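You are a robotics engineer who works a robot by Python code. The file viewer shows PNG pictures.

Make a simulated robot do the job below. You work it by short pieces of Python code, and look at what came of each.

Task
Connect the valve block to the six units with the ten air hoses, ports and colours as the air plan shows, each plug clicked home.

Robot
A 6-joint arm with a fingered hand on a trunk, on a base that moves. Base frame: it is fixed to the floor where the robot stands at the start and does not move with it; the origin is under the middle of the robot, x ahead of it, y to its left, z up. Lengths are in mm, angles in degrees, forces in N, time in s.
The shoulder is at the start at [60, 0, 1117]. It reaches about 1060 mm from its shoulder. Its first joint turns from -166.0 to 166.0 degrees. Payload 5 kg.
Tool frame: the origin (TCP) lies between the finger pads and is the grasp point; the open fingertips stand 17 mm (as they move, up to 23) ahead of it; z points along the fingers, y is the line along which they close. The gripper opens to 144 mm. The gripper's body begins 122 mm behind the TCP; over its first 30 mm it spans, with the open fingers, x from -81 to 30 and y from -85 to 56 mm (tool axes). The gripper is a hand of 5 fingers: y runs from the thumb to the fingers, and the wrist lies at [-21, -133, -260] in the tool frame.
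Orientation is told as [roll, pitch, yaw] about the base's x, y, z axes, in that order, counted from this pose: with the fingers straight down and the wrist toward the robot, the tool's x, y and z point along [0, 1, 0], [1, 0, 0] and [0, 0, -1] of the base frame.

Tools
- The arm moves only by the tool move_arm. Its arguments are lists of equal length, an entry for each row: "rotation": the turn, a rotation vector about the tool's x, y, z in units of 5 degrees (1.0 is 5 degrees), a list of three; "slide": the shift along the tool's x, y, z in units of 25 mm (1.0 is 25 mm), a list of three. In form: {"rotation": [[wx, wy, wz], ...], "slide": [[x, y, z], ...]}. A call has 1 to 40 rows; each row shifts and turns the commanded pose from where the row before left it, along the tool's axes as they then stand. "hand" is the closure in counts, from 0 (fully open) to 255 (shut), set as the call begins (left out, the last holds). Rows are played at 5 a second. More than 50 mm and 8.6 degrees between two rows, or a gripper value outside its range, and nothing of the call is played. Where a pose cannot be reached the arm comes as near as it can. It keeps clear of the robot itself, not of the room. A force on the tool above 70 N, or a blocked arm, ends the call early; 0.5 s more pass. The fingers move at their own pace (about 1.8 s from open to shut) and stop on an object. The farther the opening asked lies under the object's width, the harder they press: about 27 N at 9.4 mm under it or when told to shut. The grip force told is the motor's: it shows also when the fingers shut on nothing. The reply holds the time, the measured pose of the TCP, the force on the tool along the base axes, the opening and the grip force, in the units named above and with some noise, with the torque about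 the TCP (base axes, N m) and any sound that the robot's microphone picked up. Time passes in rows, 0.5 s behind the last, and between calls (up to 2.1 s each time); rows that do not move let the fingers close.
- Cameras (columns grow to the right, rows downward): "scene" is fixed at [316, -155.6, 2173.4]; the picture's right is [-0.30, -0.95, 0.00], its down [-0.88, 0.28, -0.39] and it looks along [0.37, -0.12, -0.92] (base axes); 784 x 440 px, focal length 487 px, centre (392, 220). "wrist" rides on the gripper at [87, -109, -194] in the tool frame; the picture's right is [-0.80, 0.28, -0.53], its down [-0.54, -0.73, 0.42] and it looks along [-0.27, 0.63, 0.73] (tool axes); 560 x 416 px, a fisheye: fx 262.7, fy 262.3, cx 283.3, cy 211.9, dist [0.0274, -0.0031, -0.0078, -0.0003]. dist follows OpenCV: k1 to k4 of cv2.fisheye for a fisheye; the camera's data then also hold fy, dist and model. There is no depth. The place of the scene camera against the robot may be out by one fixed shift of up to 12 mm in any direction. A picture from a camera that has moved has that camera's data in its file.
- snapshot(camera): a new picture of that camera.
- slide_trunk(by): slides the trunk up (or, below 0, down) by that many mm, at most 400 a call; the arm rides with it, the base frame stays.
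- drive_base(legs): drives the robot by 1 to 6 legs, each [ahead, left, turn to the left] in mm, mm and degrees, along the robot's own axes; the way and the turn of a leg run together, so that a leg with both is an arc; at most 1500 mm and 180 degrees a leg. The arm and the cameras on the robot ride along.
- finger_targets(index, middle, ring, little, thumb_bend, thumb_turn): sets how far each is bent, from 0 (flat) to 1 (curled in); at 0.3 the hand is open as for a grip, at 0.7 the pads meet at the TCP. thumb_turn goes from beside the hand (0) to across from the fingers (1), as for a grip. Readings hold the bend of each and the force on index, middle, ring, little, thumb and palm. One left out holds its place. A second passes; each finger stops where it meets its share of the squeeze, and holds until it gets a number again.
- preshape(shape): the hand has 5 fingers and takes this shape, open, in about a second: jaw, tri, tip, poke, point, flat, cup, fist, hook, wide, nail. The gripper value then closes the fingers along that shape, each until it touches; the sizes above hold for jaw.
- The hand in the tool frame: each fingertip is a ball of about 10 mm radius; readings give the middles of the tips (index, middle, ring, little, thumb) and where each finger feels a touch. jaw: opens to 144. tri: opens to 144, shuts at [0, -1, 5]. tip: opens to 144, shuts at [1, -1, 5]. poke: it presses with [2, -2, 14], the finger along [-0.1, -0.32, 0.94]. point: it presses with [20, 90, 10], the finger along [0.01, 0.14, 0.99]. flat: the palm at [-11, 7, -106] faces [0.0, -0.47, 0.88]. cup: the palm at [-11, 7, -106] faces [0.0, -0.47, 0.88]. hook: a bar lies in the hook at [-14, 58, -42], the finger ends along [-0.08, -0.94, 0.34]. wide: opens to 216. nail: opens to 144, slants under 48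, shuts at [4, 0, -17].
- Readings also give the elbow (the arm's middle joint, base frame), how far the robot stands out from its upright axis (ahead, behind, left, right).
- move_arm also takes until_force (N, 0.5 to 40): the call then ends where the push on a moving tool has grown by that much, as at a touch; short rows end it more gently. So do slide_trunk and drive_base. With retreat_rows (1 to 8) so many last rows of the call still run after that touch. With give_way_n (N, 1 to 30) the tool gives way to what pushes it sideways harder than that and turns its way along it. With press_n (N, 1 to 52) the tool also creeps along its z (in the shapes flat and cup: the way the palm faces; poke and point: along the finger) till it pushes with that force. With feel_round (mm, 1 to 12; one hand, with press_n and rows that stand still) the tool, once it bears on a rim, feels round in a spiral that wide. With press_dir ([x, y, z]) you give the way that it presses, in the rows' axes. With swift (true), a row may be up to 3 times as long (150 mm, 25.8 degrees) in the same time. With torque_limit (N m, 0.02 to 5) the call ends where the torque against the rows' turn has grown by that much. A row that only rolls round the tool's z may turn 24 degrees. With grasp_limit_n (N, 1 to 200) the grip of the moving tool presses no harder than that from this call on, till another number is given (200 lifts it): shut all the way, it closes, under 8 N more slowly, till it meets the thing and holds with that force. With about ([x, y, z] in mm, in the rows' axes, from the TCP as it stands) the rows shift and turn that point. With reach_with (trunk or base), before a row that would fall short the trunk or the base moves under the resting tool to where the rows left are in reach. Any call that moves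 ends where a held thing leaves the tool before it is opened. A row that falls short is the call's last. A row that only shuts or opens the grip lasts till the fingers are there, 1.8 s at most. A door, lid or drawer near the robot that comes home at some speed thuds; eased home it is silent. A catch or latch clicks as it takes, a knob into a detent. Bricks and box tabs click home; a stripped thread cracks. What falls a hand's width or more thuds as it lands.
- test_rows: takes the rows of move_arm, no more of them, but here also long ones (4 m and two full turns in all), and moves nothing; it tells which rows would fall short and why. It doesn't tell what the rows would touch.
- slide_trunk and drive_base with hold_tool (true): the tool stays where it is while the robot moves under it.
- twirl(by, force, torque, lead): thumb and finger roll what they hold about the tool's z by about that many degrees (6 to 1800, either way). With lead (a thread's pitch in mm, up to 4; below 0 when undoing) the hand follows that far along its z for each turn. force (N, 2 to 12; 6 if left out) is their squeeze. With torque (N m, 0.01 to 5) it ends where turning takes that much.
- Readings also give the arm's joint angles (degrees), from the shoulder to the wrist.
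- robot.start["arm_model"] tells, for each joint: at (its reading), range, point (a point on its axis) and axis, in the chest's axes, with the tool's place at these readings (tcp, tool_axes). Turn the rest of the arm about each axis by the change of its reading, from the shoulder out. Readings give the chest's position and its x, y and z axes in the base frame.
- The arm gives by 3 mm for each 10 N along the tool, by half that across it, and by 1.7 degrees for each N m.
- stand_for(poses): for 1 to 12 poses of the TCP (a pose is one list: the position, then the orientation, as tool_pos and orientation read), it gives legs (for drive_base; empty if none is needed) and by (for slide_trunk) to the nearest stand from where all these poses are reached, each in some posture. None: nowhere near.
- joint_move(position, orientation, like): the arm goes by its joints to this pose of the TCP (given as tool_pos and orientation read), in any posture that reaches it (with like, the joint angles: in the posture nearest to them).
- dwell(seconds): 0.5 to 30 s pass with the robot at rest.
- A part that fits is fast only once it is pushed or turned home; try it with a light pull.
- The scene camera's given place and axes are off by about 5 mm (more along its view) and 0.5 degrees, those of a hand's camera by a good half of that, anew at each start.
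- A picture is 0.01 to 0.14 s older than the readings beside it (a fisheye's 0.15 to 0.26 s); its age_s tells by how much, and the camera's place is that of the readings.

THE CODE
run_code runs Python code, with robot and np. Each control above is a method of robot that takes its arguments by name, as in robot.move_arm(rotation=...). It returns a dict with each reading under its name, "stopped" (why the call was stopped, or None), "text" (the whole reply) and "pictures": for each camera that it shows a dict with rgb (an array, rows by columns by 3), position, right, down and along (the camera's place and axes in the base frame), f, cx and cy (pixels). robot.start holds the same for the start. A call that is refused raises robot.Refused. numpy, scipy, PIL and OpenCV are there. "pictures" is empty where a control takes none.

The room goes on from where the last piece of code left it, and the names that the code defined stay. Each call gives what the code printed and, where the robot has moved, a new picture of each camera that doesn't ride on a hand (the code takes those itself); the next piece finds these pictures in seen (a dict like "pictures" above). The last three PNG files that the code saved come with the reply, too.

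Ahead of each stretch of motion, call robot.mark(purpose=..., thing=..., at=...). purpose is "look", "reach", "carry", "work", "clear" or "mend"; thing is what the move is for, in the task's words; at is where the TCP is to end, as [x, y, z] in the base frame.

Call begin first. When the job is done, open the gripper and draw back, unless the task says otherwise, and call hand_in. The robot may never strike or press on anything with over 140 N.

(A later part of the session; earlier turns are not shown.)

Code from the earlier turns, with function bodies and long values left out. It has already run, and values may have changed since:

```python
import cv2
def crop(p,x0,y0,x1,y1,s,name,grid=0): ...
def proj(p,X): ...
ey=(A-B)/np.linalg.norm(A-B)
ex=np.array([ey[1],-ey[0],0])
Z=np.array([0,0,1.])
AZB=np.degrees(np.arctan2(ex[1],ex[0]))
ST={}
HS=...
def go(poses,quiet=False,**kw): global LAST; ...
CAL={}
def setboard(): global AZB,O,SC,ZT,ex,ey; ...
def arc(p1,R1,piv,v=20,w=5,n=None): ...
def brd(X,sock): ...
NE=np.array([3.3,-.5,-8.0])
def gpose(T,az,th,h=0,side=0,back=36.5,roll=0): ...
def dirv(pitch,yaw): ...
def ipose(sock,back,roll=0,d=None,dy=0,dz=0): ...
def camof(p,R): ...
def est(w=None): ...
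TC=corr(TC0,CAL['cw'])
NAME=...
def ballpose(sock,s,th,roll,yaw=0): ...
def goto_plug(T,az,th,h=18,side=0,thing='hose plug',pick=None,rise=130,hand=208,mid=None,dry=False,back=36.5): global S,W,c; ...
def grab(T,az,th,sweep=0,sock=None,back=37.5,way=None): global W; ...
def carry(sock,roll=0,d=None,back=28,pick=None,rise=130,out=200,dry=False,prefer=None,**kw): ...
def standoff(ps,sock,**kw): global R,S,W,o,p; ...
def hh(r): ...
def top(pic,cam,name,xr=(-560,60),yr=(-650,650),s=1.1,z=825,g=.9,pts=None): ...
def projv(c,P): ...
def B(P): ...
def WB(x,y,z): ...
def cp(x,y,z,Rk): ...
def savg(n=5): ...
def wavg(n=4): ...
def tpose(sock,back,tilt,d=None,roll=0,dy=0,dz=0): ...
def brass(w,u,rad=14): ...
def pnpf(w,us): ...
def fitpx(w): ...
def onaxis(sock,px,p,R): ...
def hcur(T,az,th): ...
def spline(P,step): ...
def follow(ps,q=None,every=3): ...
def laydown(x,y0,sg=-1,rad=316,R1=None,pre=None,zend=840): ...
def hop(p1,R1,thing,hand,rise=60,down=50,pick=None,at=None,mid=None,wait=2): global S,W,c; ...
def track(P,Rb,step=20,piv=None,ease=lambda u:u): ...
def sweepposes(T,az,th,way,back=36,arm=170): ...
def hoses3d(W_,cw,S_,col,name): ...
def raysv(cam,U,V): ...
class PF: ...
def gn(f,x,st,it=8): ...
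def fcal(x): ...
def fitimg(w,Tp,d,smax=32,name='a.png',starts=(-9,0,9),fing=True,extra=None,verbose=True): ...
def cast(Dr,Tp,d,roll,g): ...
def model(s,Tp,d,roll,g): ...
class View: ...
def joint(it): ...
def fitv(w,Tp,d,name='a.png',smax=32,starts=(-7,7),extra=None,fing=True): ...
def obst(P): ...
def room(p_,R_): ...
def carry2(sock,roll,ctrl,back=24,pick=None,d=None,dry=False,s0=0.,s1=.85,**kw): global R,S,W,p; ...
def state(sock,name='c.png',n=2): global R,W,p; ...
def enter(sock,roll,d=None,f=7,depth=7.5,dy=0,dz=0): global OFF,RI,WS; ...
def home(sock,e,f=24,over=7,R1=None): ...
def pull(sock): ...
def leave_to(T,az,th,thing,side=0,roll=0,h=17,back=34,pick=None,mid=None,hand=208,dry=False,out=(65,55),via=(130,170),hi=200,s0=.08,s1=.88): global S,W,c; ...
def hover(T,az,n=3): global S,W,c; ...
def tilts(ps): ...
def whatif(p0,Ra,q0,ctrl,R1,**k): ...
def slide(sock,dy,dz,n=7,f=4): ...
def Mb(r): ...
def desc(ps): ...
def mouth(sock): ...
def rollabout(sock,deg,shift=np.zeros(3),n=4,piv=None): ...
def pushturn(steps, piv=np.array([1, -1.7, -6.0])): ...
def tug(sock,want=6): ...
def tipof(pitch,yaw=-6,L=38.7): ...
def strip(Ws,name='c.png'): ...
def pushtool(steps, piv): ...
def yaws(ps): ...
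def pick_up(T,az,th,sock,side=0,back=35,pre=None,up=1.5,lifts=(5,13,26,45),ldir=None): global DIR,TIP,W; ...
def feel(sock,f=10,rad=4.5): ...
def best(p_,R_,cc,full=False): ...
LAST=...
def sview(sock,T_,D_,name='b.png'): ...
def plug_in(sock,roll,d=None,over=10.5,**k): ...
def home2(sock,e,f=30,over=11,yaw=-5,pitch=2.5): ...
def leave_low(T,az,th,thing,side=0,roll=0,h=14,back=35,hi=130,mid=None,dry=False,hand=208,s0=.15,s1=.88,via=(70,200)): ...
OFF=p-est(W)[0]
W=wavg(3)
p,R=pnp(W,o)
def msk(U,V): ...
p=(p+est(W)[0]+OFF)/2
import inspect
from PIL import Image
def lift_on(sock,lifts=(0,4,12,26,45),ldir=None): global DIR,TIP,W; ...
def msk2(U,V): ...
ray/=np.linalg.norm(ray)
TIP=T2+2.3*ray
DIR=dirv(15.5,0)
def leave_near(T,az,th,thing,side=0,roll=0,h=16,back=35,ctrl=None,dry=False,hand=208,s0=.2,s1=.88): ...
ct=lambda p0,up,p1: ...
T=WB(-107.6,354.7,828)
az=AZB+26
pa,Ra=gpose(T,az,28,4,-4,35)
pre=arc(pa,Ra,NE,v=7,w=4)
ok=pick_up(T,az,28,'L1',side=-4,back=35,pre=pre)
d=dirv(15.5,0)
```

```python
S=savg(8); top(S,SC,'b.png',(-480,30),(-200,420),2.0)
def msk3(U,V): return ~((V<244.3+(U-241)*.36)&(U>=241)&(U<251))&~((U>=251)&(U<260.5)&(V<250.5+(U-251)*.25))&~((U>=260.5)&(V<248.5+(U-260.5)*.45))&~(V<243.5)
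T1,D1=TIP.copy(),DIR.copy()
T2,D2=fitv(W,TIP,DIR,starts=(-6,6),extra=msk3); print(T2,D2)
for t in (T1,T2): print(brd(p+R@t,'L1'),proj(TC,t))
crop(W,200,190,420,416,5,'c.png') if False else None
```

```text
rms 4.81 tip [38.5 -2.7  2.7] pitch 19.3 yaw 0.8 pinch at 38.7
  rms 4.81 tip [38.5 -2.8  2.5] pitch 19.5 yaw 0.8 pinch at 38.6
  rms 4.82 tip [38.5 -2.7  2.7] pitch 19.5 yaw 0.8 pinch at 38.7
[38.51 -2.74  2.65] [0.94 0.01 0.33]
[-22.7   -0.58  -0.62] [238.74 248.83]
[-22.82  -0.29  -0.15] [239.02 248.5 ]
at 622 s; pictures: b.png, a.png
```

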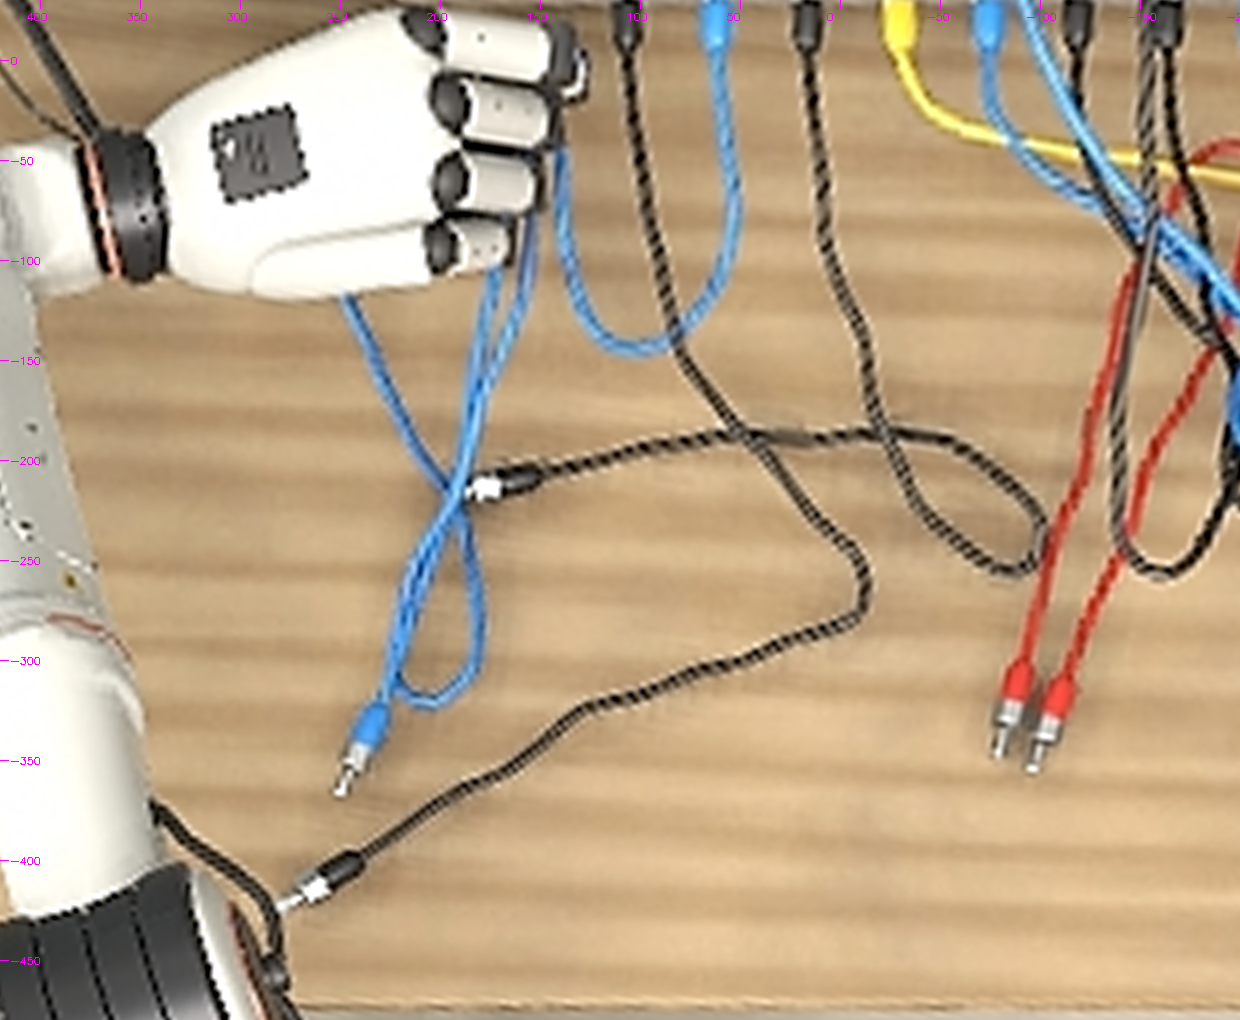

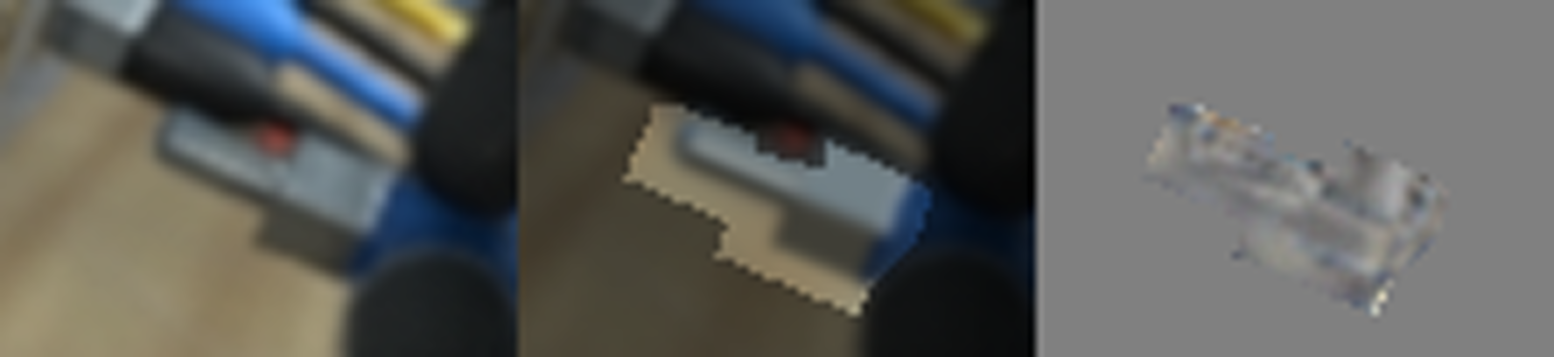

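```python
TIP=T2-.4*ray; DIR=dirv(17.5,0)
ok=plug_in('L1',-45,over=11.5); print(ok,B(W['position']))
```

```text
stopped in row 9: 
tip [1.6  0.87 2.31] F [-1.   0.2 -0.4] grip 4.5 27.3 [[4.3, 11.8, -15.3], [0.6, -16.0, -17.8]] heard None shift [0.8 0.4]
[ 35. -17. -35.]
None ['the tool went since the first touch: [5.1, -2.8, 2.3]']
tip [6.84 0.85 6.25] F [-5.6  0.1 -0.4] grip 4.6 27.3 [[4.6, 12.0, -14.8], [3.6, -16.1, -17.7]] heard None shift [ 0.9 -1.5]
[ -15. -153.  -25.]
ON THE RIM
False [-18.34 365.32 987.7 ]
at 642 s; pictures: scene, c.png
```

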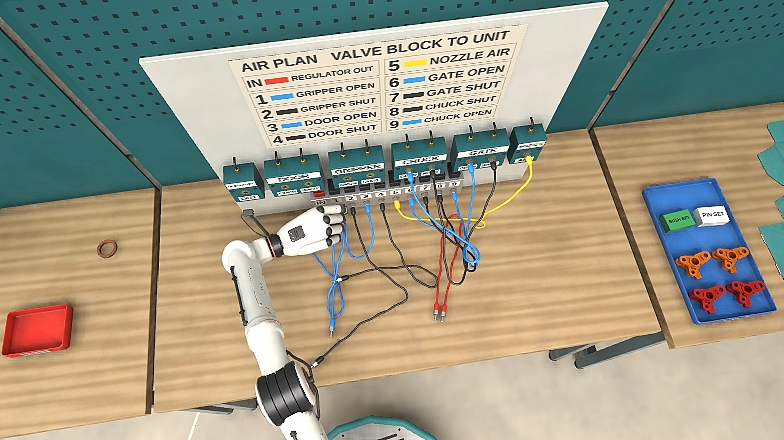

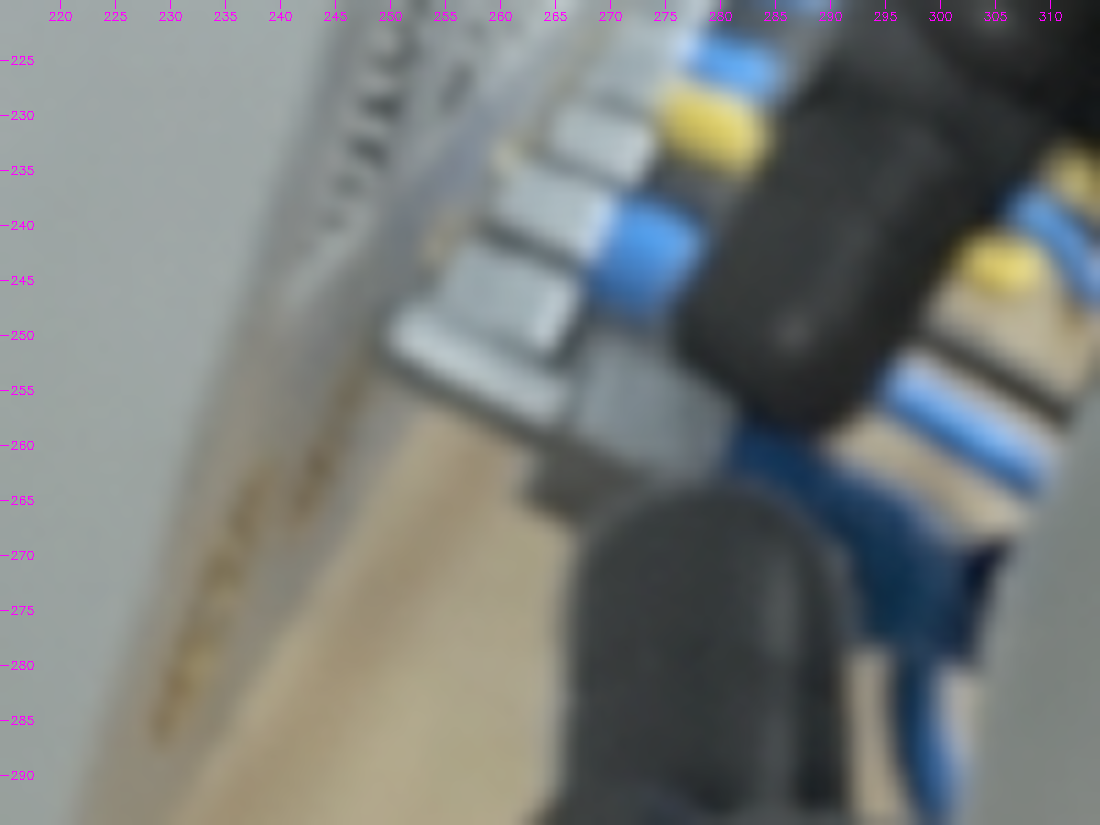

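```python
W=wavg(4); pe,R=est(W); p=pe+OFF
cm=camof(p,R)
im=cv2.resize(W['rgb'][215:300,210:320],None,fx=11,fy=11,interpolation=cv2.INTER_CUBIC).copy()
def mk(P,col=(0,255,0),r=3):
    u=proj(cm,P); cv2.circle(im,(int((u[0]-210+.5)*11),int((u[1]-215+.5)*11)),r,col,1)
for k in ['LIN','L1','L2','L3']:
    mk(CAL['P'][k],(255,0,255))
    for a in np.radians(np.arange(0,360,30)): mk(CAL['P'][k]+9.5*(ey*np.cos(a)+Z*np.sin(a)),(0,255,0),2)
for k in ['L2','L3']:
    for s in (6,12,35): mk(CAL['P'][k]-ex*s,(255,0,0))
Image.fromarray(im).save('b.png')
def msk4(U,V): return ~((V<247.5+(U-251)*.42)&(U>=251)&(U<268))&~((U>=268)&(V<250.5))&~(V<247)&~(U<247)
T3,D3=fitv(W,TIP-DIR*8,DIR,starts=(-6,6),extra=msk4,smax=27); print(T3,D3,brd(p+R@T3,'L1'),proj(TC,T3))
print(LAST['text'][:900])
```

```text
rms 5.79 tip [31.1 -0.1  1.2] pitch 20.6 yaw 5.4 pinch at 31.5
  rms 5.81 tip [31.  -0.1  2. ] pitch 19.3 yaw 4.1 pinch at 31.5
  rms 5.81 tip [31.2 -0.4  1.5] pitch 18.4 yaw 3.6 pinch at 31.4
[31.13 -0.19  1.54] [0.94 0.08 0.33] [-0.43 -2.44  6.69] [247.72 250.11]
clock: 642.4
tool_pos: [901.8, -179.7, 913.8]
orientation: [22.2, -44.8, -99.6]
force: [-8.5, -0.1, 0.5]
mean force: [-5.57, 0.93, -0.36]
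wrist_torque: [-0.04, -0.14, 0.03]
grip_width: 4.6
gripper_force: 27.3
shape: nail
bend: [0.74, 1.0, 1.0, 1.0, 0.53, 1.0]
finger forces: [27.3, 0.1, 0.0, 0.1, 25.8, 0.0]
fingertips: [[4.6, 12.0, -14.8], [-12.3, -3.3, -84.3], [-36.2, -4.7, -92.8], [-52.7, -6.6, -100.8], [3.6, -16.1, -17.7]]
touch: [[3.6, 5.7, -10.2], -, -, -, [0.0, -7.7, -9.4]]
joint angles: [-9.8, 55.5, 0.0, 62.6, -118.4, 107.3, 99.6]
elbow: [452.5, 31.2, 1145.2]
joints allow a turn about the tool's z of: [30.0, -100.0]
the tool went since the first touch: [5.1, -2.8, 2.3]
trunk travel left (down, up): [-387.0, 203.0]
robot x, y, heading: [82.5, -17.1, -0.7]
stands out: [880.0, 319.0, 319.0, 319.0]
chest position: [85.2, -17.1, 976.4]
chest axes: [[1.0, -0.0083, -0.0011], [0.0083, 1.0,
at 642 s; pictures: b.png, a.png
```

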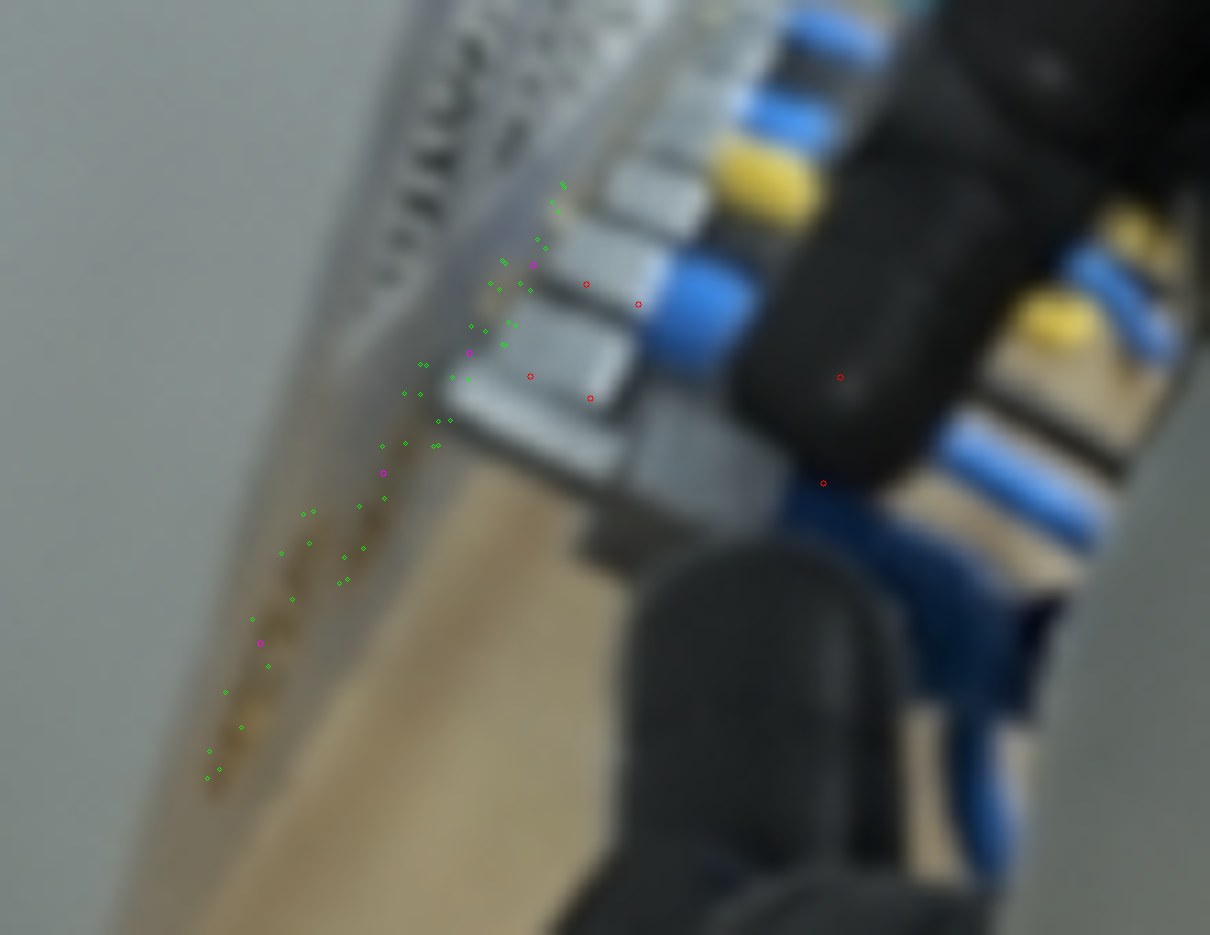

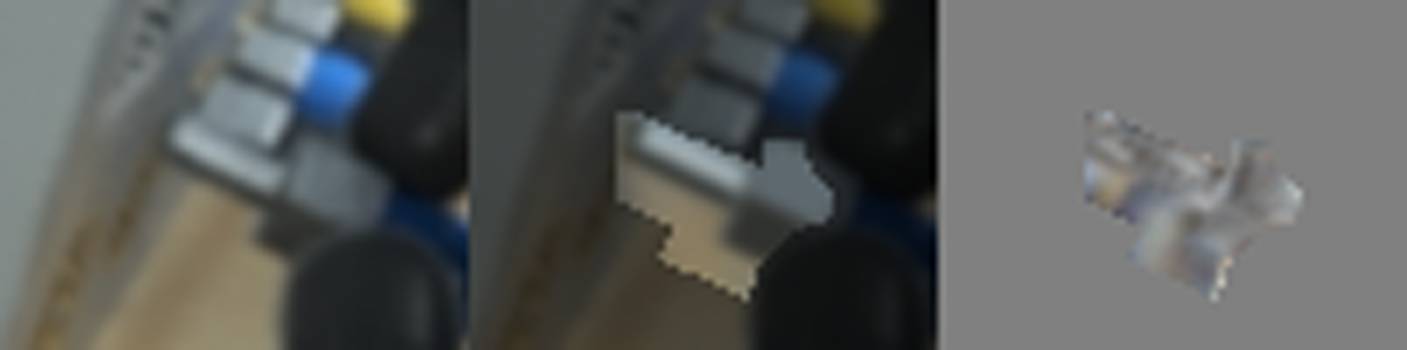

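```python
S=savg(12); top(S,SC,'a.png',(-80,30),(60,220),7,z=914.5,pts=[CAL['P'][k] for k in ('LIN','L1','L2','L3')])
crop(S,305,190,375,235,16,'b.png')
```

```text
at 642 s; pictures: a.png, b.png
```

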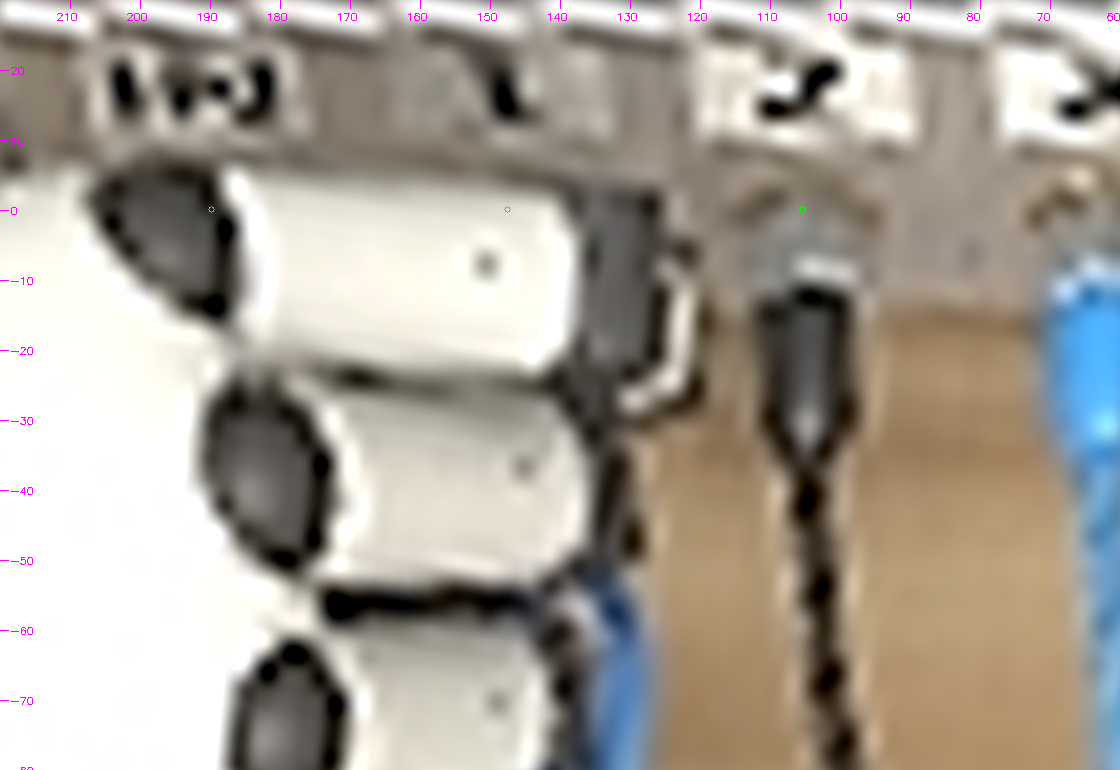

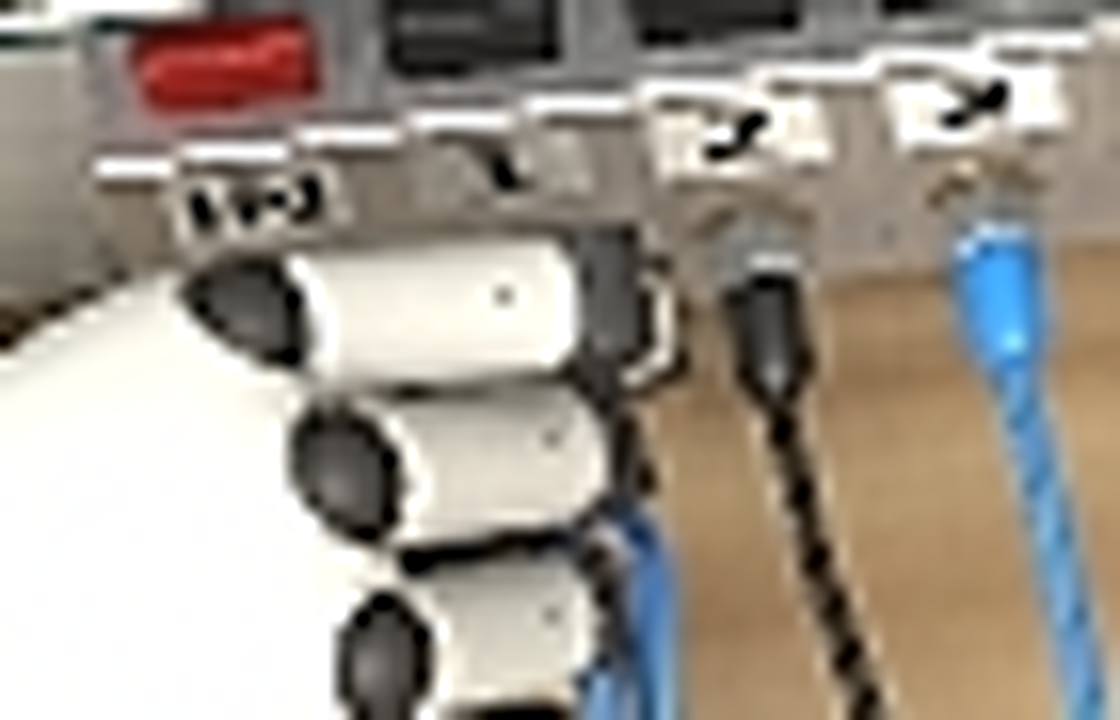

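```python
robot.mark(purpose='mend',thing='hose plug into '+NAME['L1'],at=(CAL['P']['L1']-20*ex).round().tolist())
TIP=T3-2*ray; DIR=dirv(17,1.5)
ST['p'],ST['R']=p,R
e=brd(p+R@TIP,'L1'); print(e)
p1=p+ex*(-6-e[0])-ey*e[1]-Z*e[2]
go([(p-ex*3,R),(p+(p1-p)*.7-ex*1.5,R),(p1,R),(p1,R)],quiet=True)
e=state('L1',n=4)
cm=camof(p,R); print(proj(cm,CAL['P']['L1']),proj(cm,CAL['P']['LIN']))
```

```text
[-0.66 -0.54  7.25]
tip [-2.72  0.55  1.23] F [ 1.1  1.  -0.6] grip 4.8 12.4 [[4.6, 12.0, -14.8], [3.6, -16.1, -17.7]] heard None shift [ 0.8 -0. ]
[244.52 250.15] [233.33 264.02]
at 644 s; pictures: scene, c.png
```

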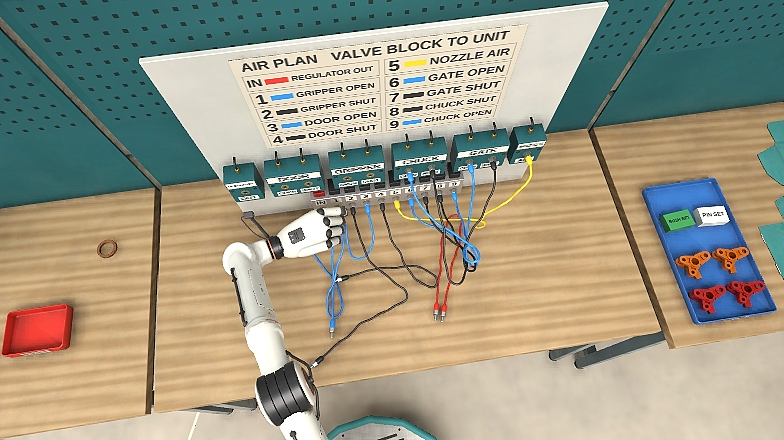

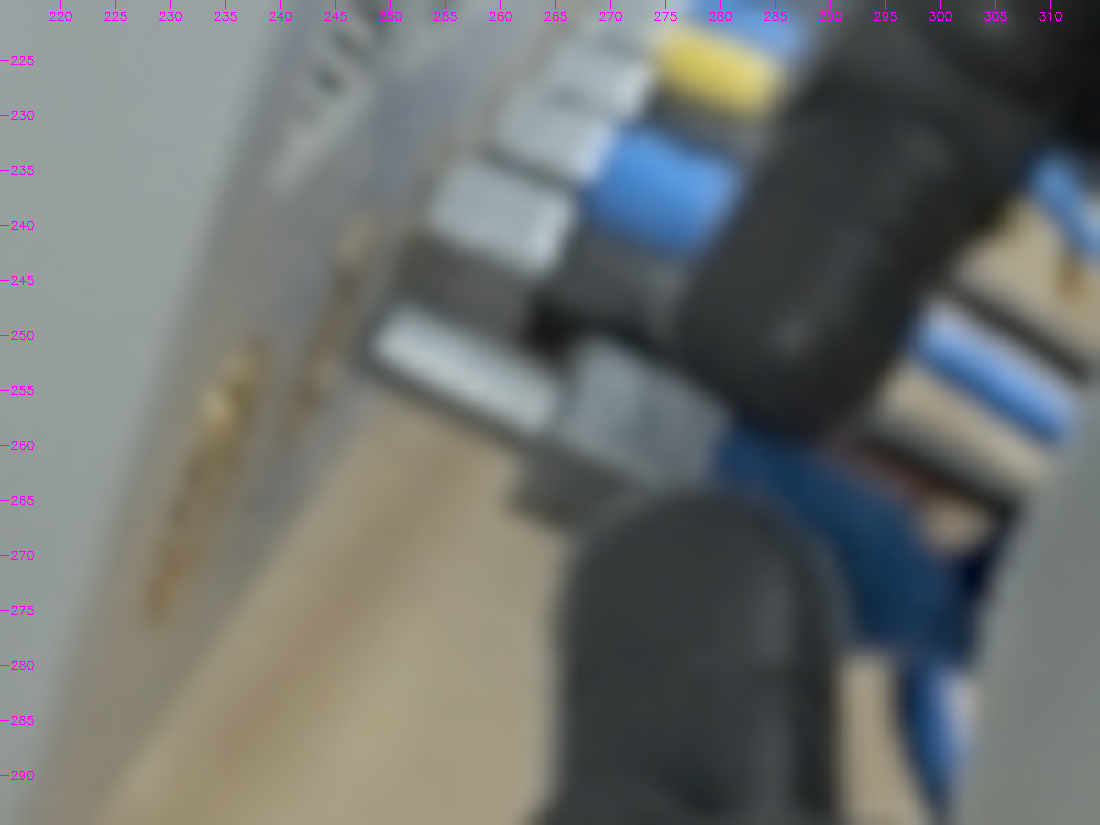

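```python
W=wavg(8)
def msk5(U,V): return ~((V<245.5+(U-250)*.42)&(U>=250)&(U<262))&~((U>=262)&(U<267)&(V<251))&~((U>=267)&(V<249+(U-267)*.4))&~(V<245.5)&~(U<246.3+(250-V)*.3)
T4,D4=fitv(W,TIP,DIR,starts=(-8,-4,6),extra=msk5,smax=31); print(T4,D4,brd(p+R@T4,'L1'),proj(TC,T4))
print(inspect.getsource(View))
```

```text
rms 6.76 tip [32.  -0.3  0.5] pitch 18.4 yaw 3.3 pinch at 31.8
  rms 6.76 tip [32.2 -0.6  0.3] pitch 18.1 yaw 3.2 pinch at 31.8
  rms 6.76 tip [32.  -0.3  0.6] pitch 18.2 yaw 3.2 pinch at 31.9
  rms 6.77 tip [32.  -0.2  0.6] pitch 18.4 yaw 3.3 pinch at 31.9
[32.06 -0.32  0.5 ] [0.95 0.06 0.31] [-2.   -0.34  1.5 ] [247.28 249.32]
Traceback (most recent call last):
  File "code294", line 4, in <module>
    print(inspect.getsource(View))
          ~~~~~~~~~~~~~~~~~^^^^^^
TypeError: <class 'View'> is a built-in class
at 644 s; pictures: a.png
```

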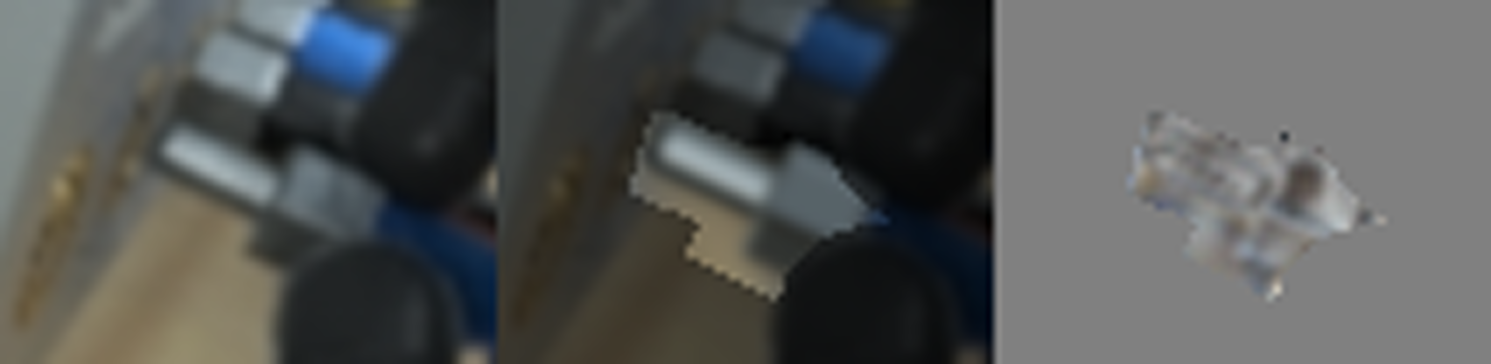

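```python
TIP=T4-.7*ray; DIR=D4
robot.mark(purpose='work',thing='hose plug into '+NAME['L1'],at=(CAL['P']['L1']-15*ex).round().tolist())
p0=ST['p'].copy(); R_=ST['R']; dl=-ey*.5-Z*.6
go([(p0+dl+ex*s,R_) for s in (.5,2,3.5,5,7,9,11)],until_force=5,quiet=True); print(LAST['stopped'])
e=state('L1'); print(mouth('L1'))
```

```text
stopped in row 7: the force on the tool changed by as much as was asked; the commanded pose now lies on the row's line, as far along as the tool got
tip [ 5.08 -0.78  0.53] F [ 0.2 -0.9  0.4] grip 4.8 20.4 [[4.6, 12.0, -14.8], [3.6, -16.1, -17.7]] heard None shift [0.9 0.3]
[  4.  41. -26.]
at 646 s; pictures: scene, c.png
```

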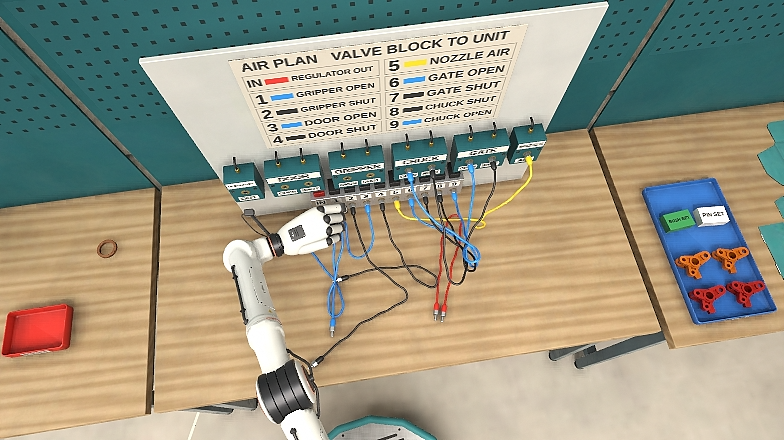

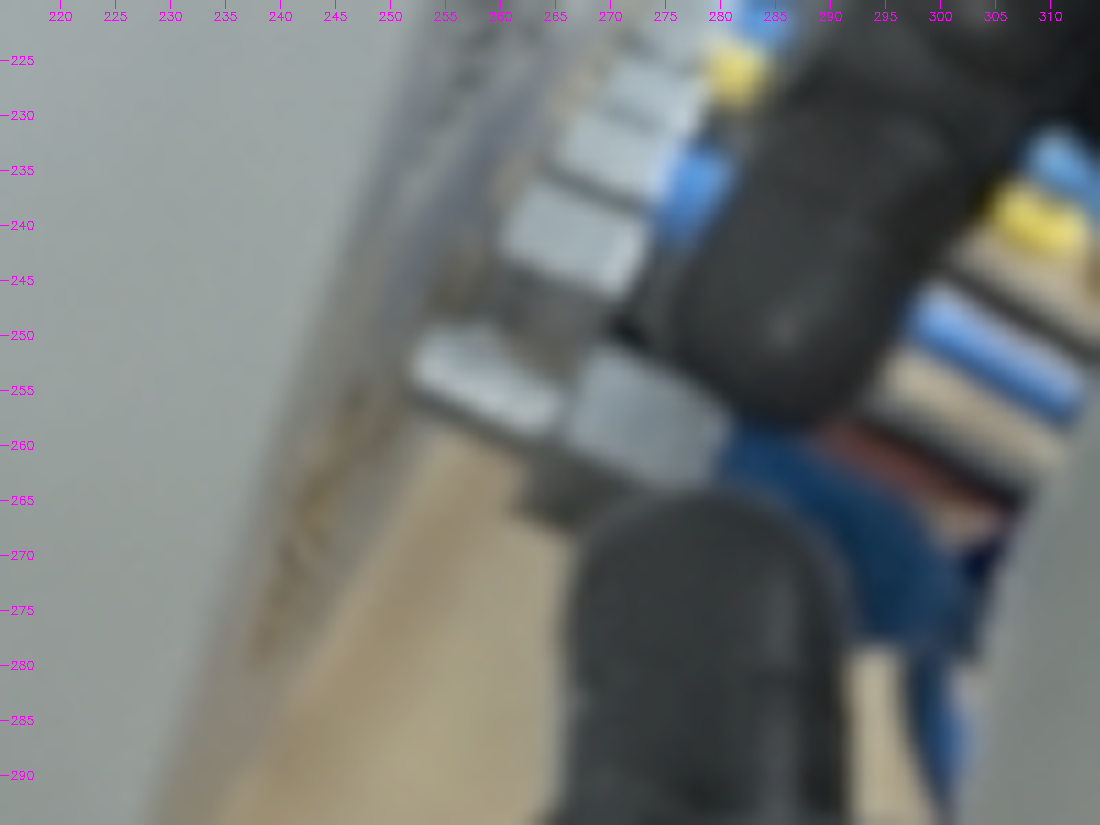

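```python
sn,e=home2('L1',e-np.array([1.,0,0]),over=11,yaw=-4,pitch=2)
print(B(W['position']))
if sn: print(pull('L1'))
```

```text
None
tip [22.09  0.04  4.11] F [-17.5   2.    1.5] grip 5.8 26.6 [[4.0, 13.0, -15.6], [-0.3, -15.1, -19.1]] heard None shift [ 0.9 -0.2]
[  -1.   70. -101.] [30.8, 0.0, 0.1, 0.0, 32.5, 0.0] [[2.0, 6.8, -9.8], None, None, None, [1.3, -7.3, -11.1]]
[  4.31 366.72 984.7 ]
at 648 s; pictures: scene, c.png
```

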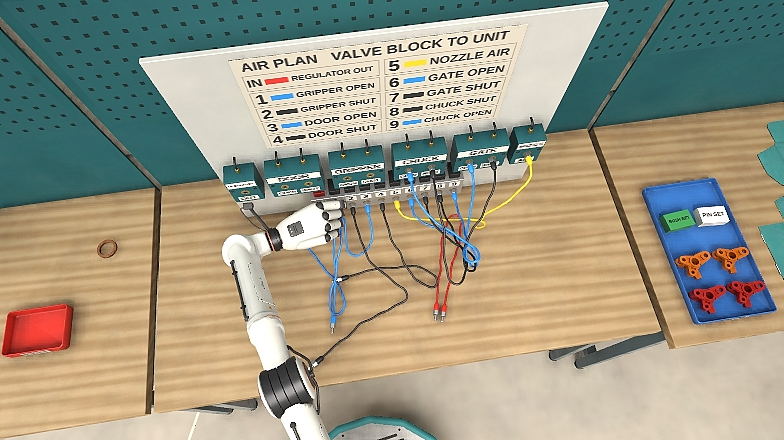

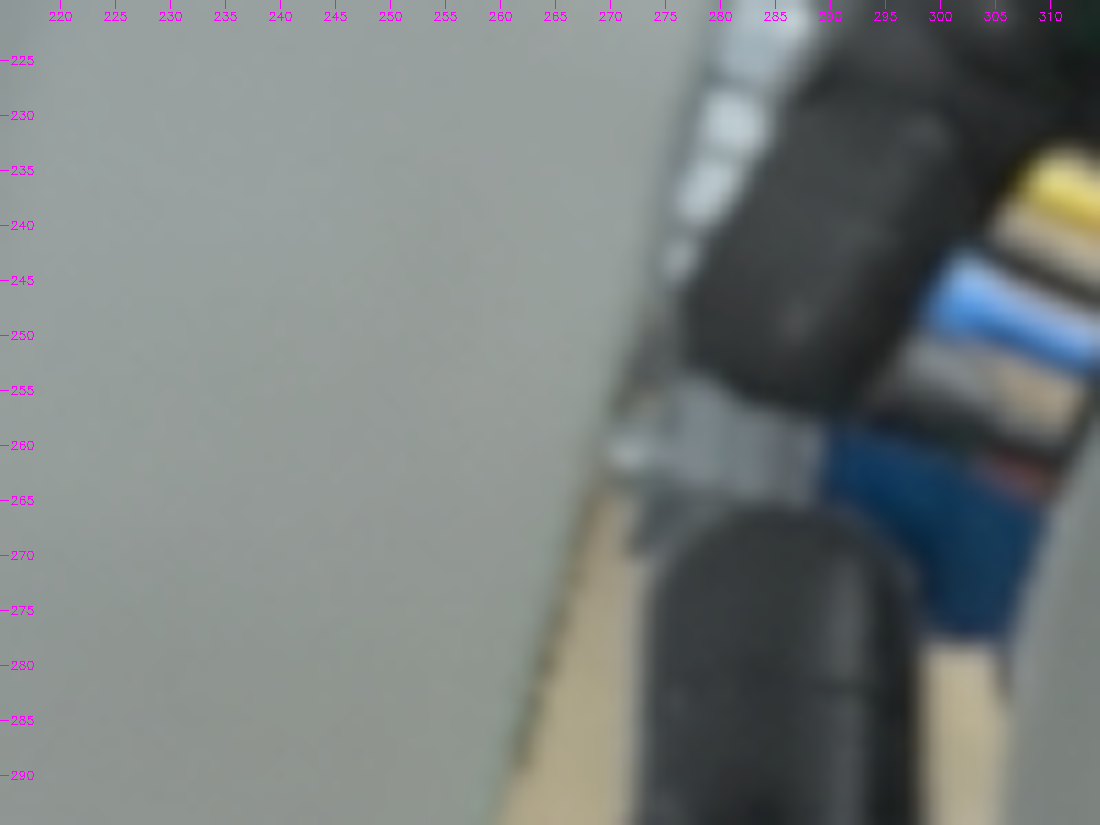

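```python
p0=ST['p'].copy(); R_=ST['R']
go([(p0+ex*s-Z*z,R_) for s,z in ((1.,1.5),(3,2.5),(5,3),(7,3))],until_force=14,quiet=True)
print(LAST['stopped'],LAST.get('heard'))
sn='snap' in str(LAST.get('heard',''))
e=state('L1'); print(mouth('L1'),LAST['finger forces'],LAST.get('touch'),B(W['position']))
if sn: print(pull('L1'))
```

```text
stopped in row 4: the force on the tool changed by as much as was asked; the commanded pose now lies on the row's line, as far along as the tool got snap
tip [22.9   0.53  2.86] F [-11.7   0.9   4.9] grip 5.9 27.2 [[4.0, 14.9, -14.5], [-0.1, -14.5, -19.7]] heard snap shift [ 0.9 -1.2]
[ -5. 107. -49.] [28.6, 0.1, 0.1, 0.0, 27.0, 0.0] [[2.6, 7.1, -10.0], None, None, None, [1.1, -7.4, -10.9]] [  5.45 367.19 983.5 ]
pull 6.6
6.6
at 651 s; pictures: scene, c.png
```

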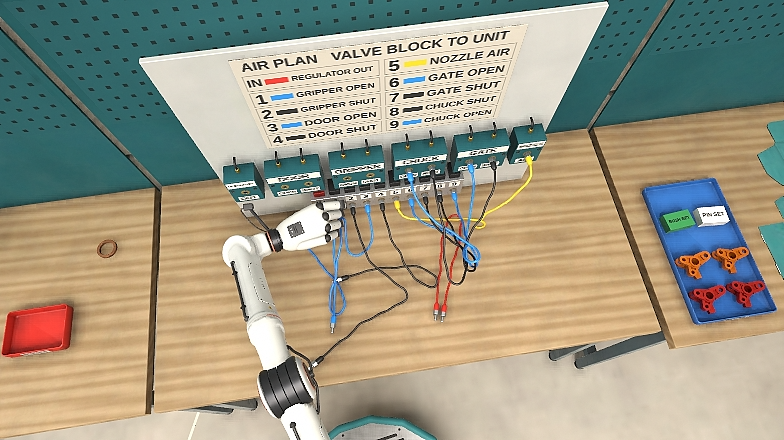

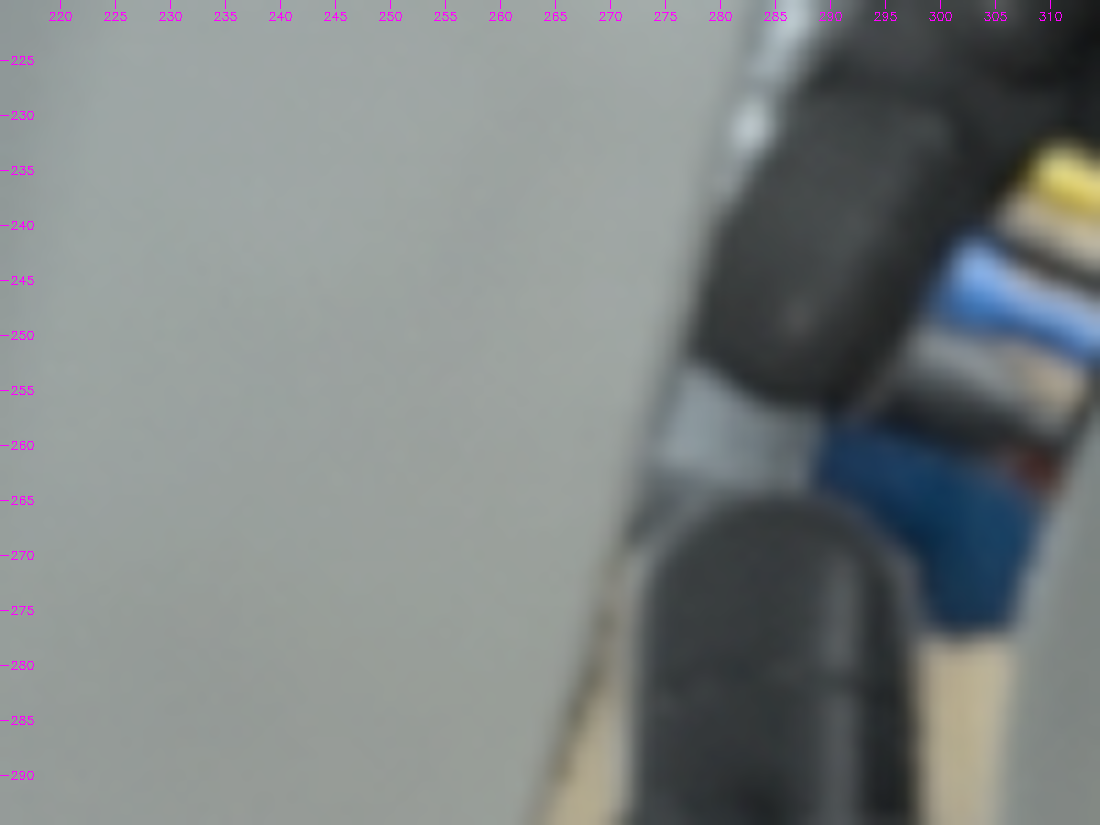

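```python
S=savg(10); top(S,SC,'a.png',(-480,30),(-330,420),1.7); top(S,SC,'b.png',(-390,-240),(-170,-20),7,z=828)
cc=np.array(LAST['chest position'])
for y,az_ in [(-79,170),(-96,165),(-130,185),(-130,195),(-40,150),(-40,140)]:
    print(y,az_,best(*gpose(WB(-352,y,828),AZB+az_,28,back=35),cc,True))
print(best(*ipose('LIN',-24,-45,dirv(16,0)),cc,True),best(*ipose('LIN',-24,-38,dirv(16,0)),cc,True))
for ro in (-45,-35,-25,-15): 
    pp,RR=ipose('LIN',-24,ro,dirv(16,0)); print(ro,room(pp,RR),B(pp+RR@HS[0,:3]).round())
```

```text
-79 170 [44.0, 61.0, 45.0, -35.0, 147.0, -164.0]
-96 165 [46.0, 63.0, 42.0, -34.0, 148.0, -161.0]
-130 185 none
-130 195 none
-40 150 [47.0, 50.0, 65.0, -8.0, 120.0, -135.0]
-40 140 [50.0, 46.0, 72.0, 0.0, 111.0, -127.0]
[-12.0, 69.0, 36.0, -121.0, 118.0, 79.0] [-12.0, 66.0, 38.0, -113.0, 114.0, 81.0]
-45 [10. 59. 42. 34. 22. 66. 12. 72. 50. 19. 47.  3. 15.] [ 23. 407. 980.]
-35 [-10.  47.  32.  25.  13.  61.  11.  72.  46.  19.  43.   1.  15.] [  23.  392. 1017.]
-25 [-17.  44.  31.  21.   8.  57.  11.  67.  42.  19.  36.  -1.  14.] [  23.  371. 1051.]
-15 [-17.  43.  31.  21.   6.  55.  11.  63.  39.  16.  24.  -3.  12.] [  23.  345. 1080.]
at 651 s; pictures: a.png, b.png
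```

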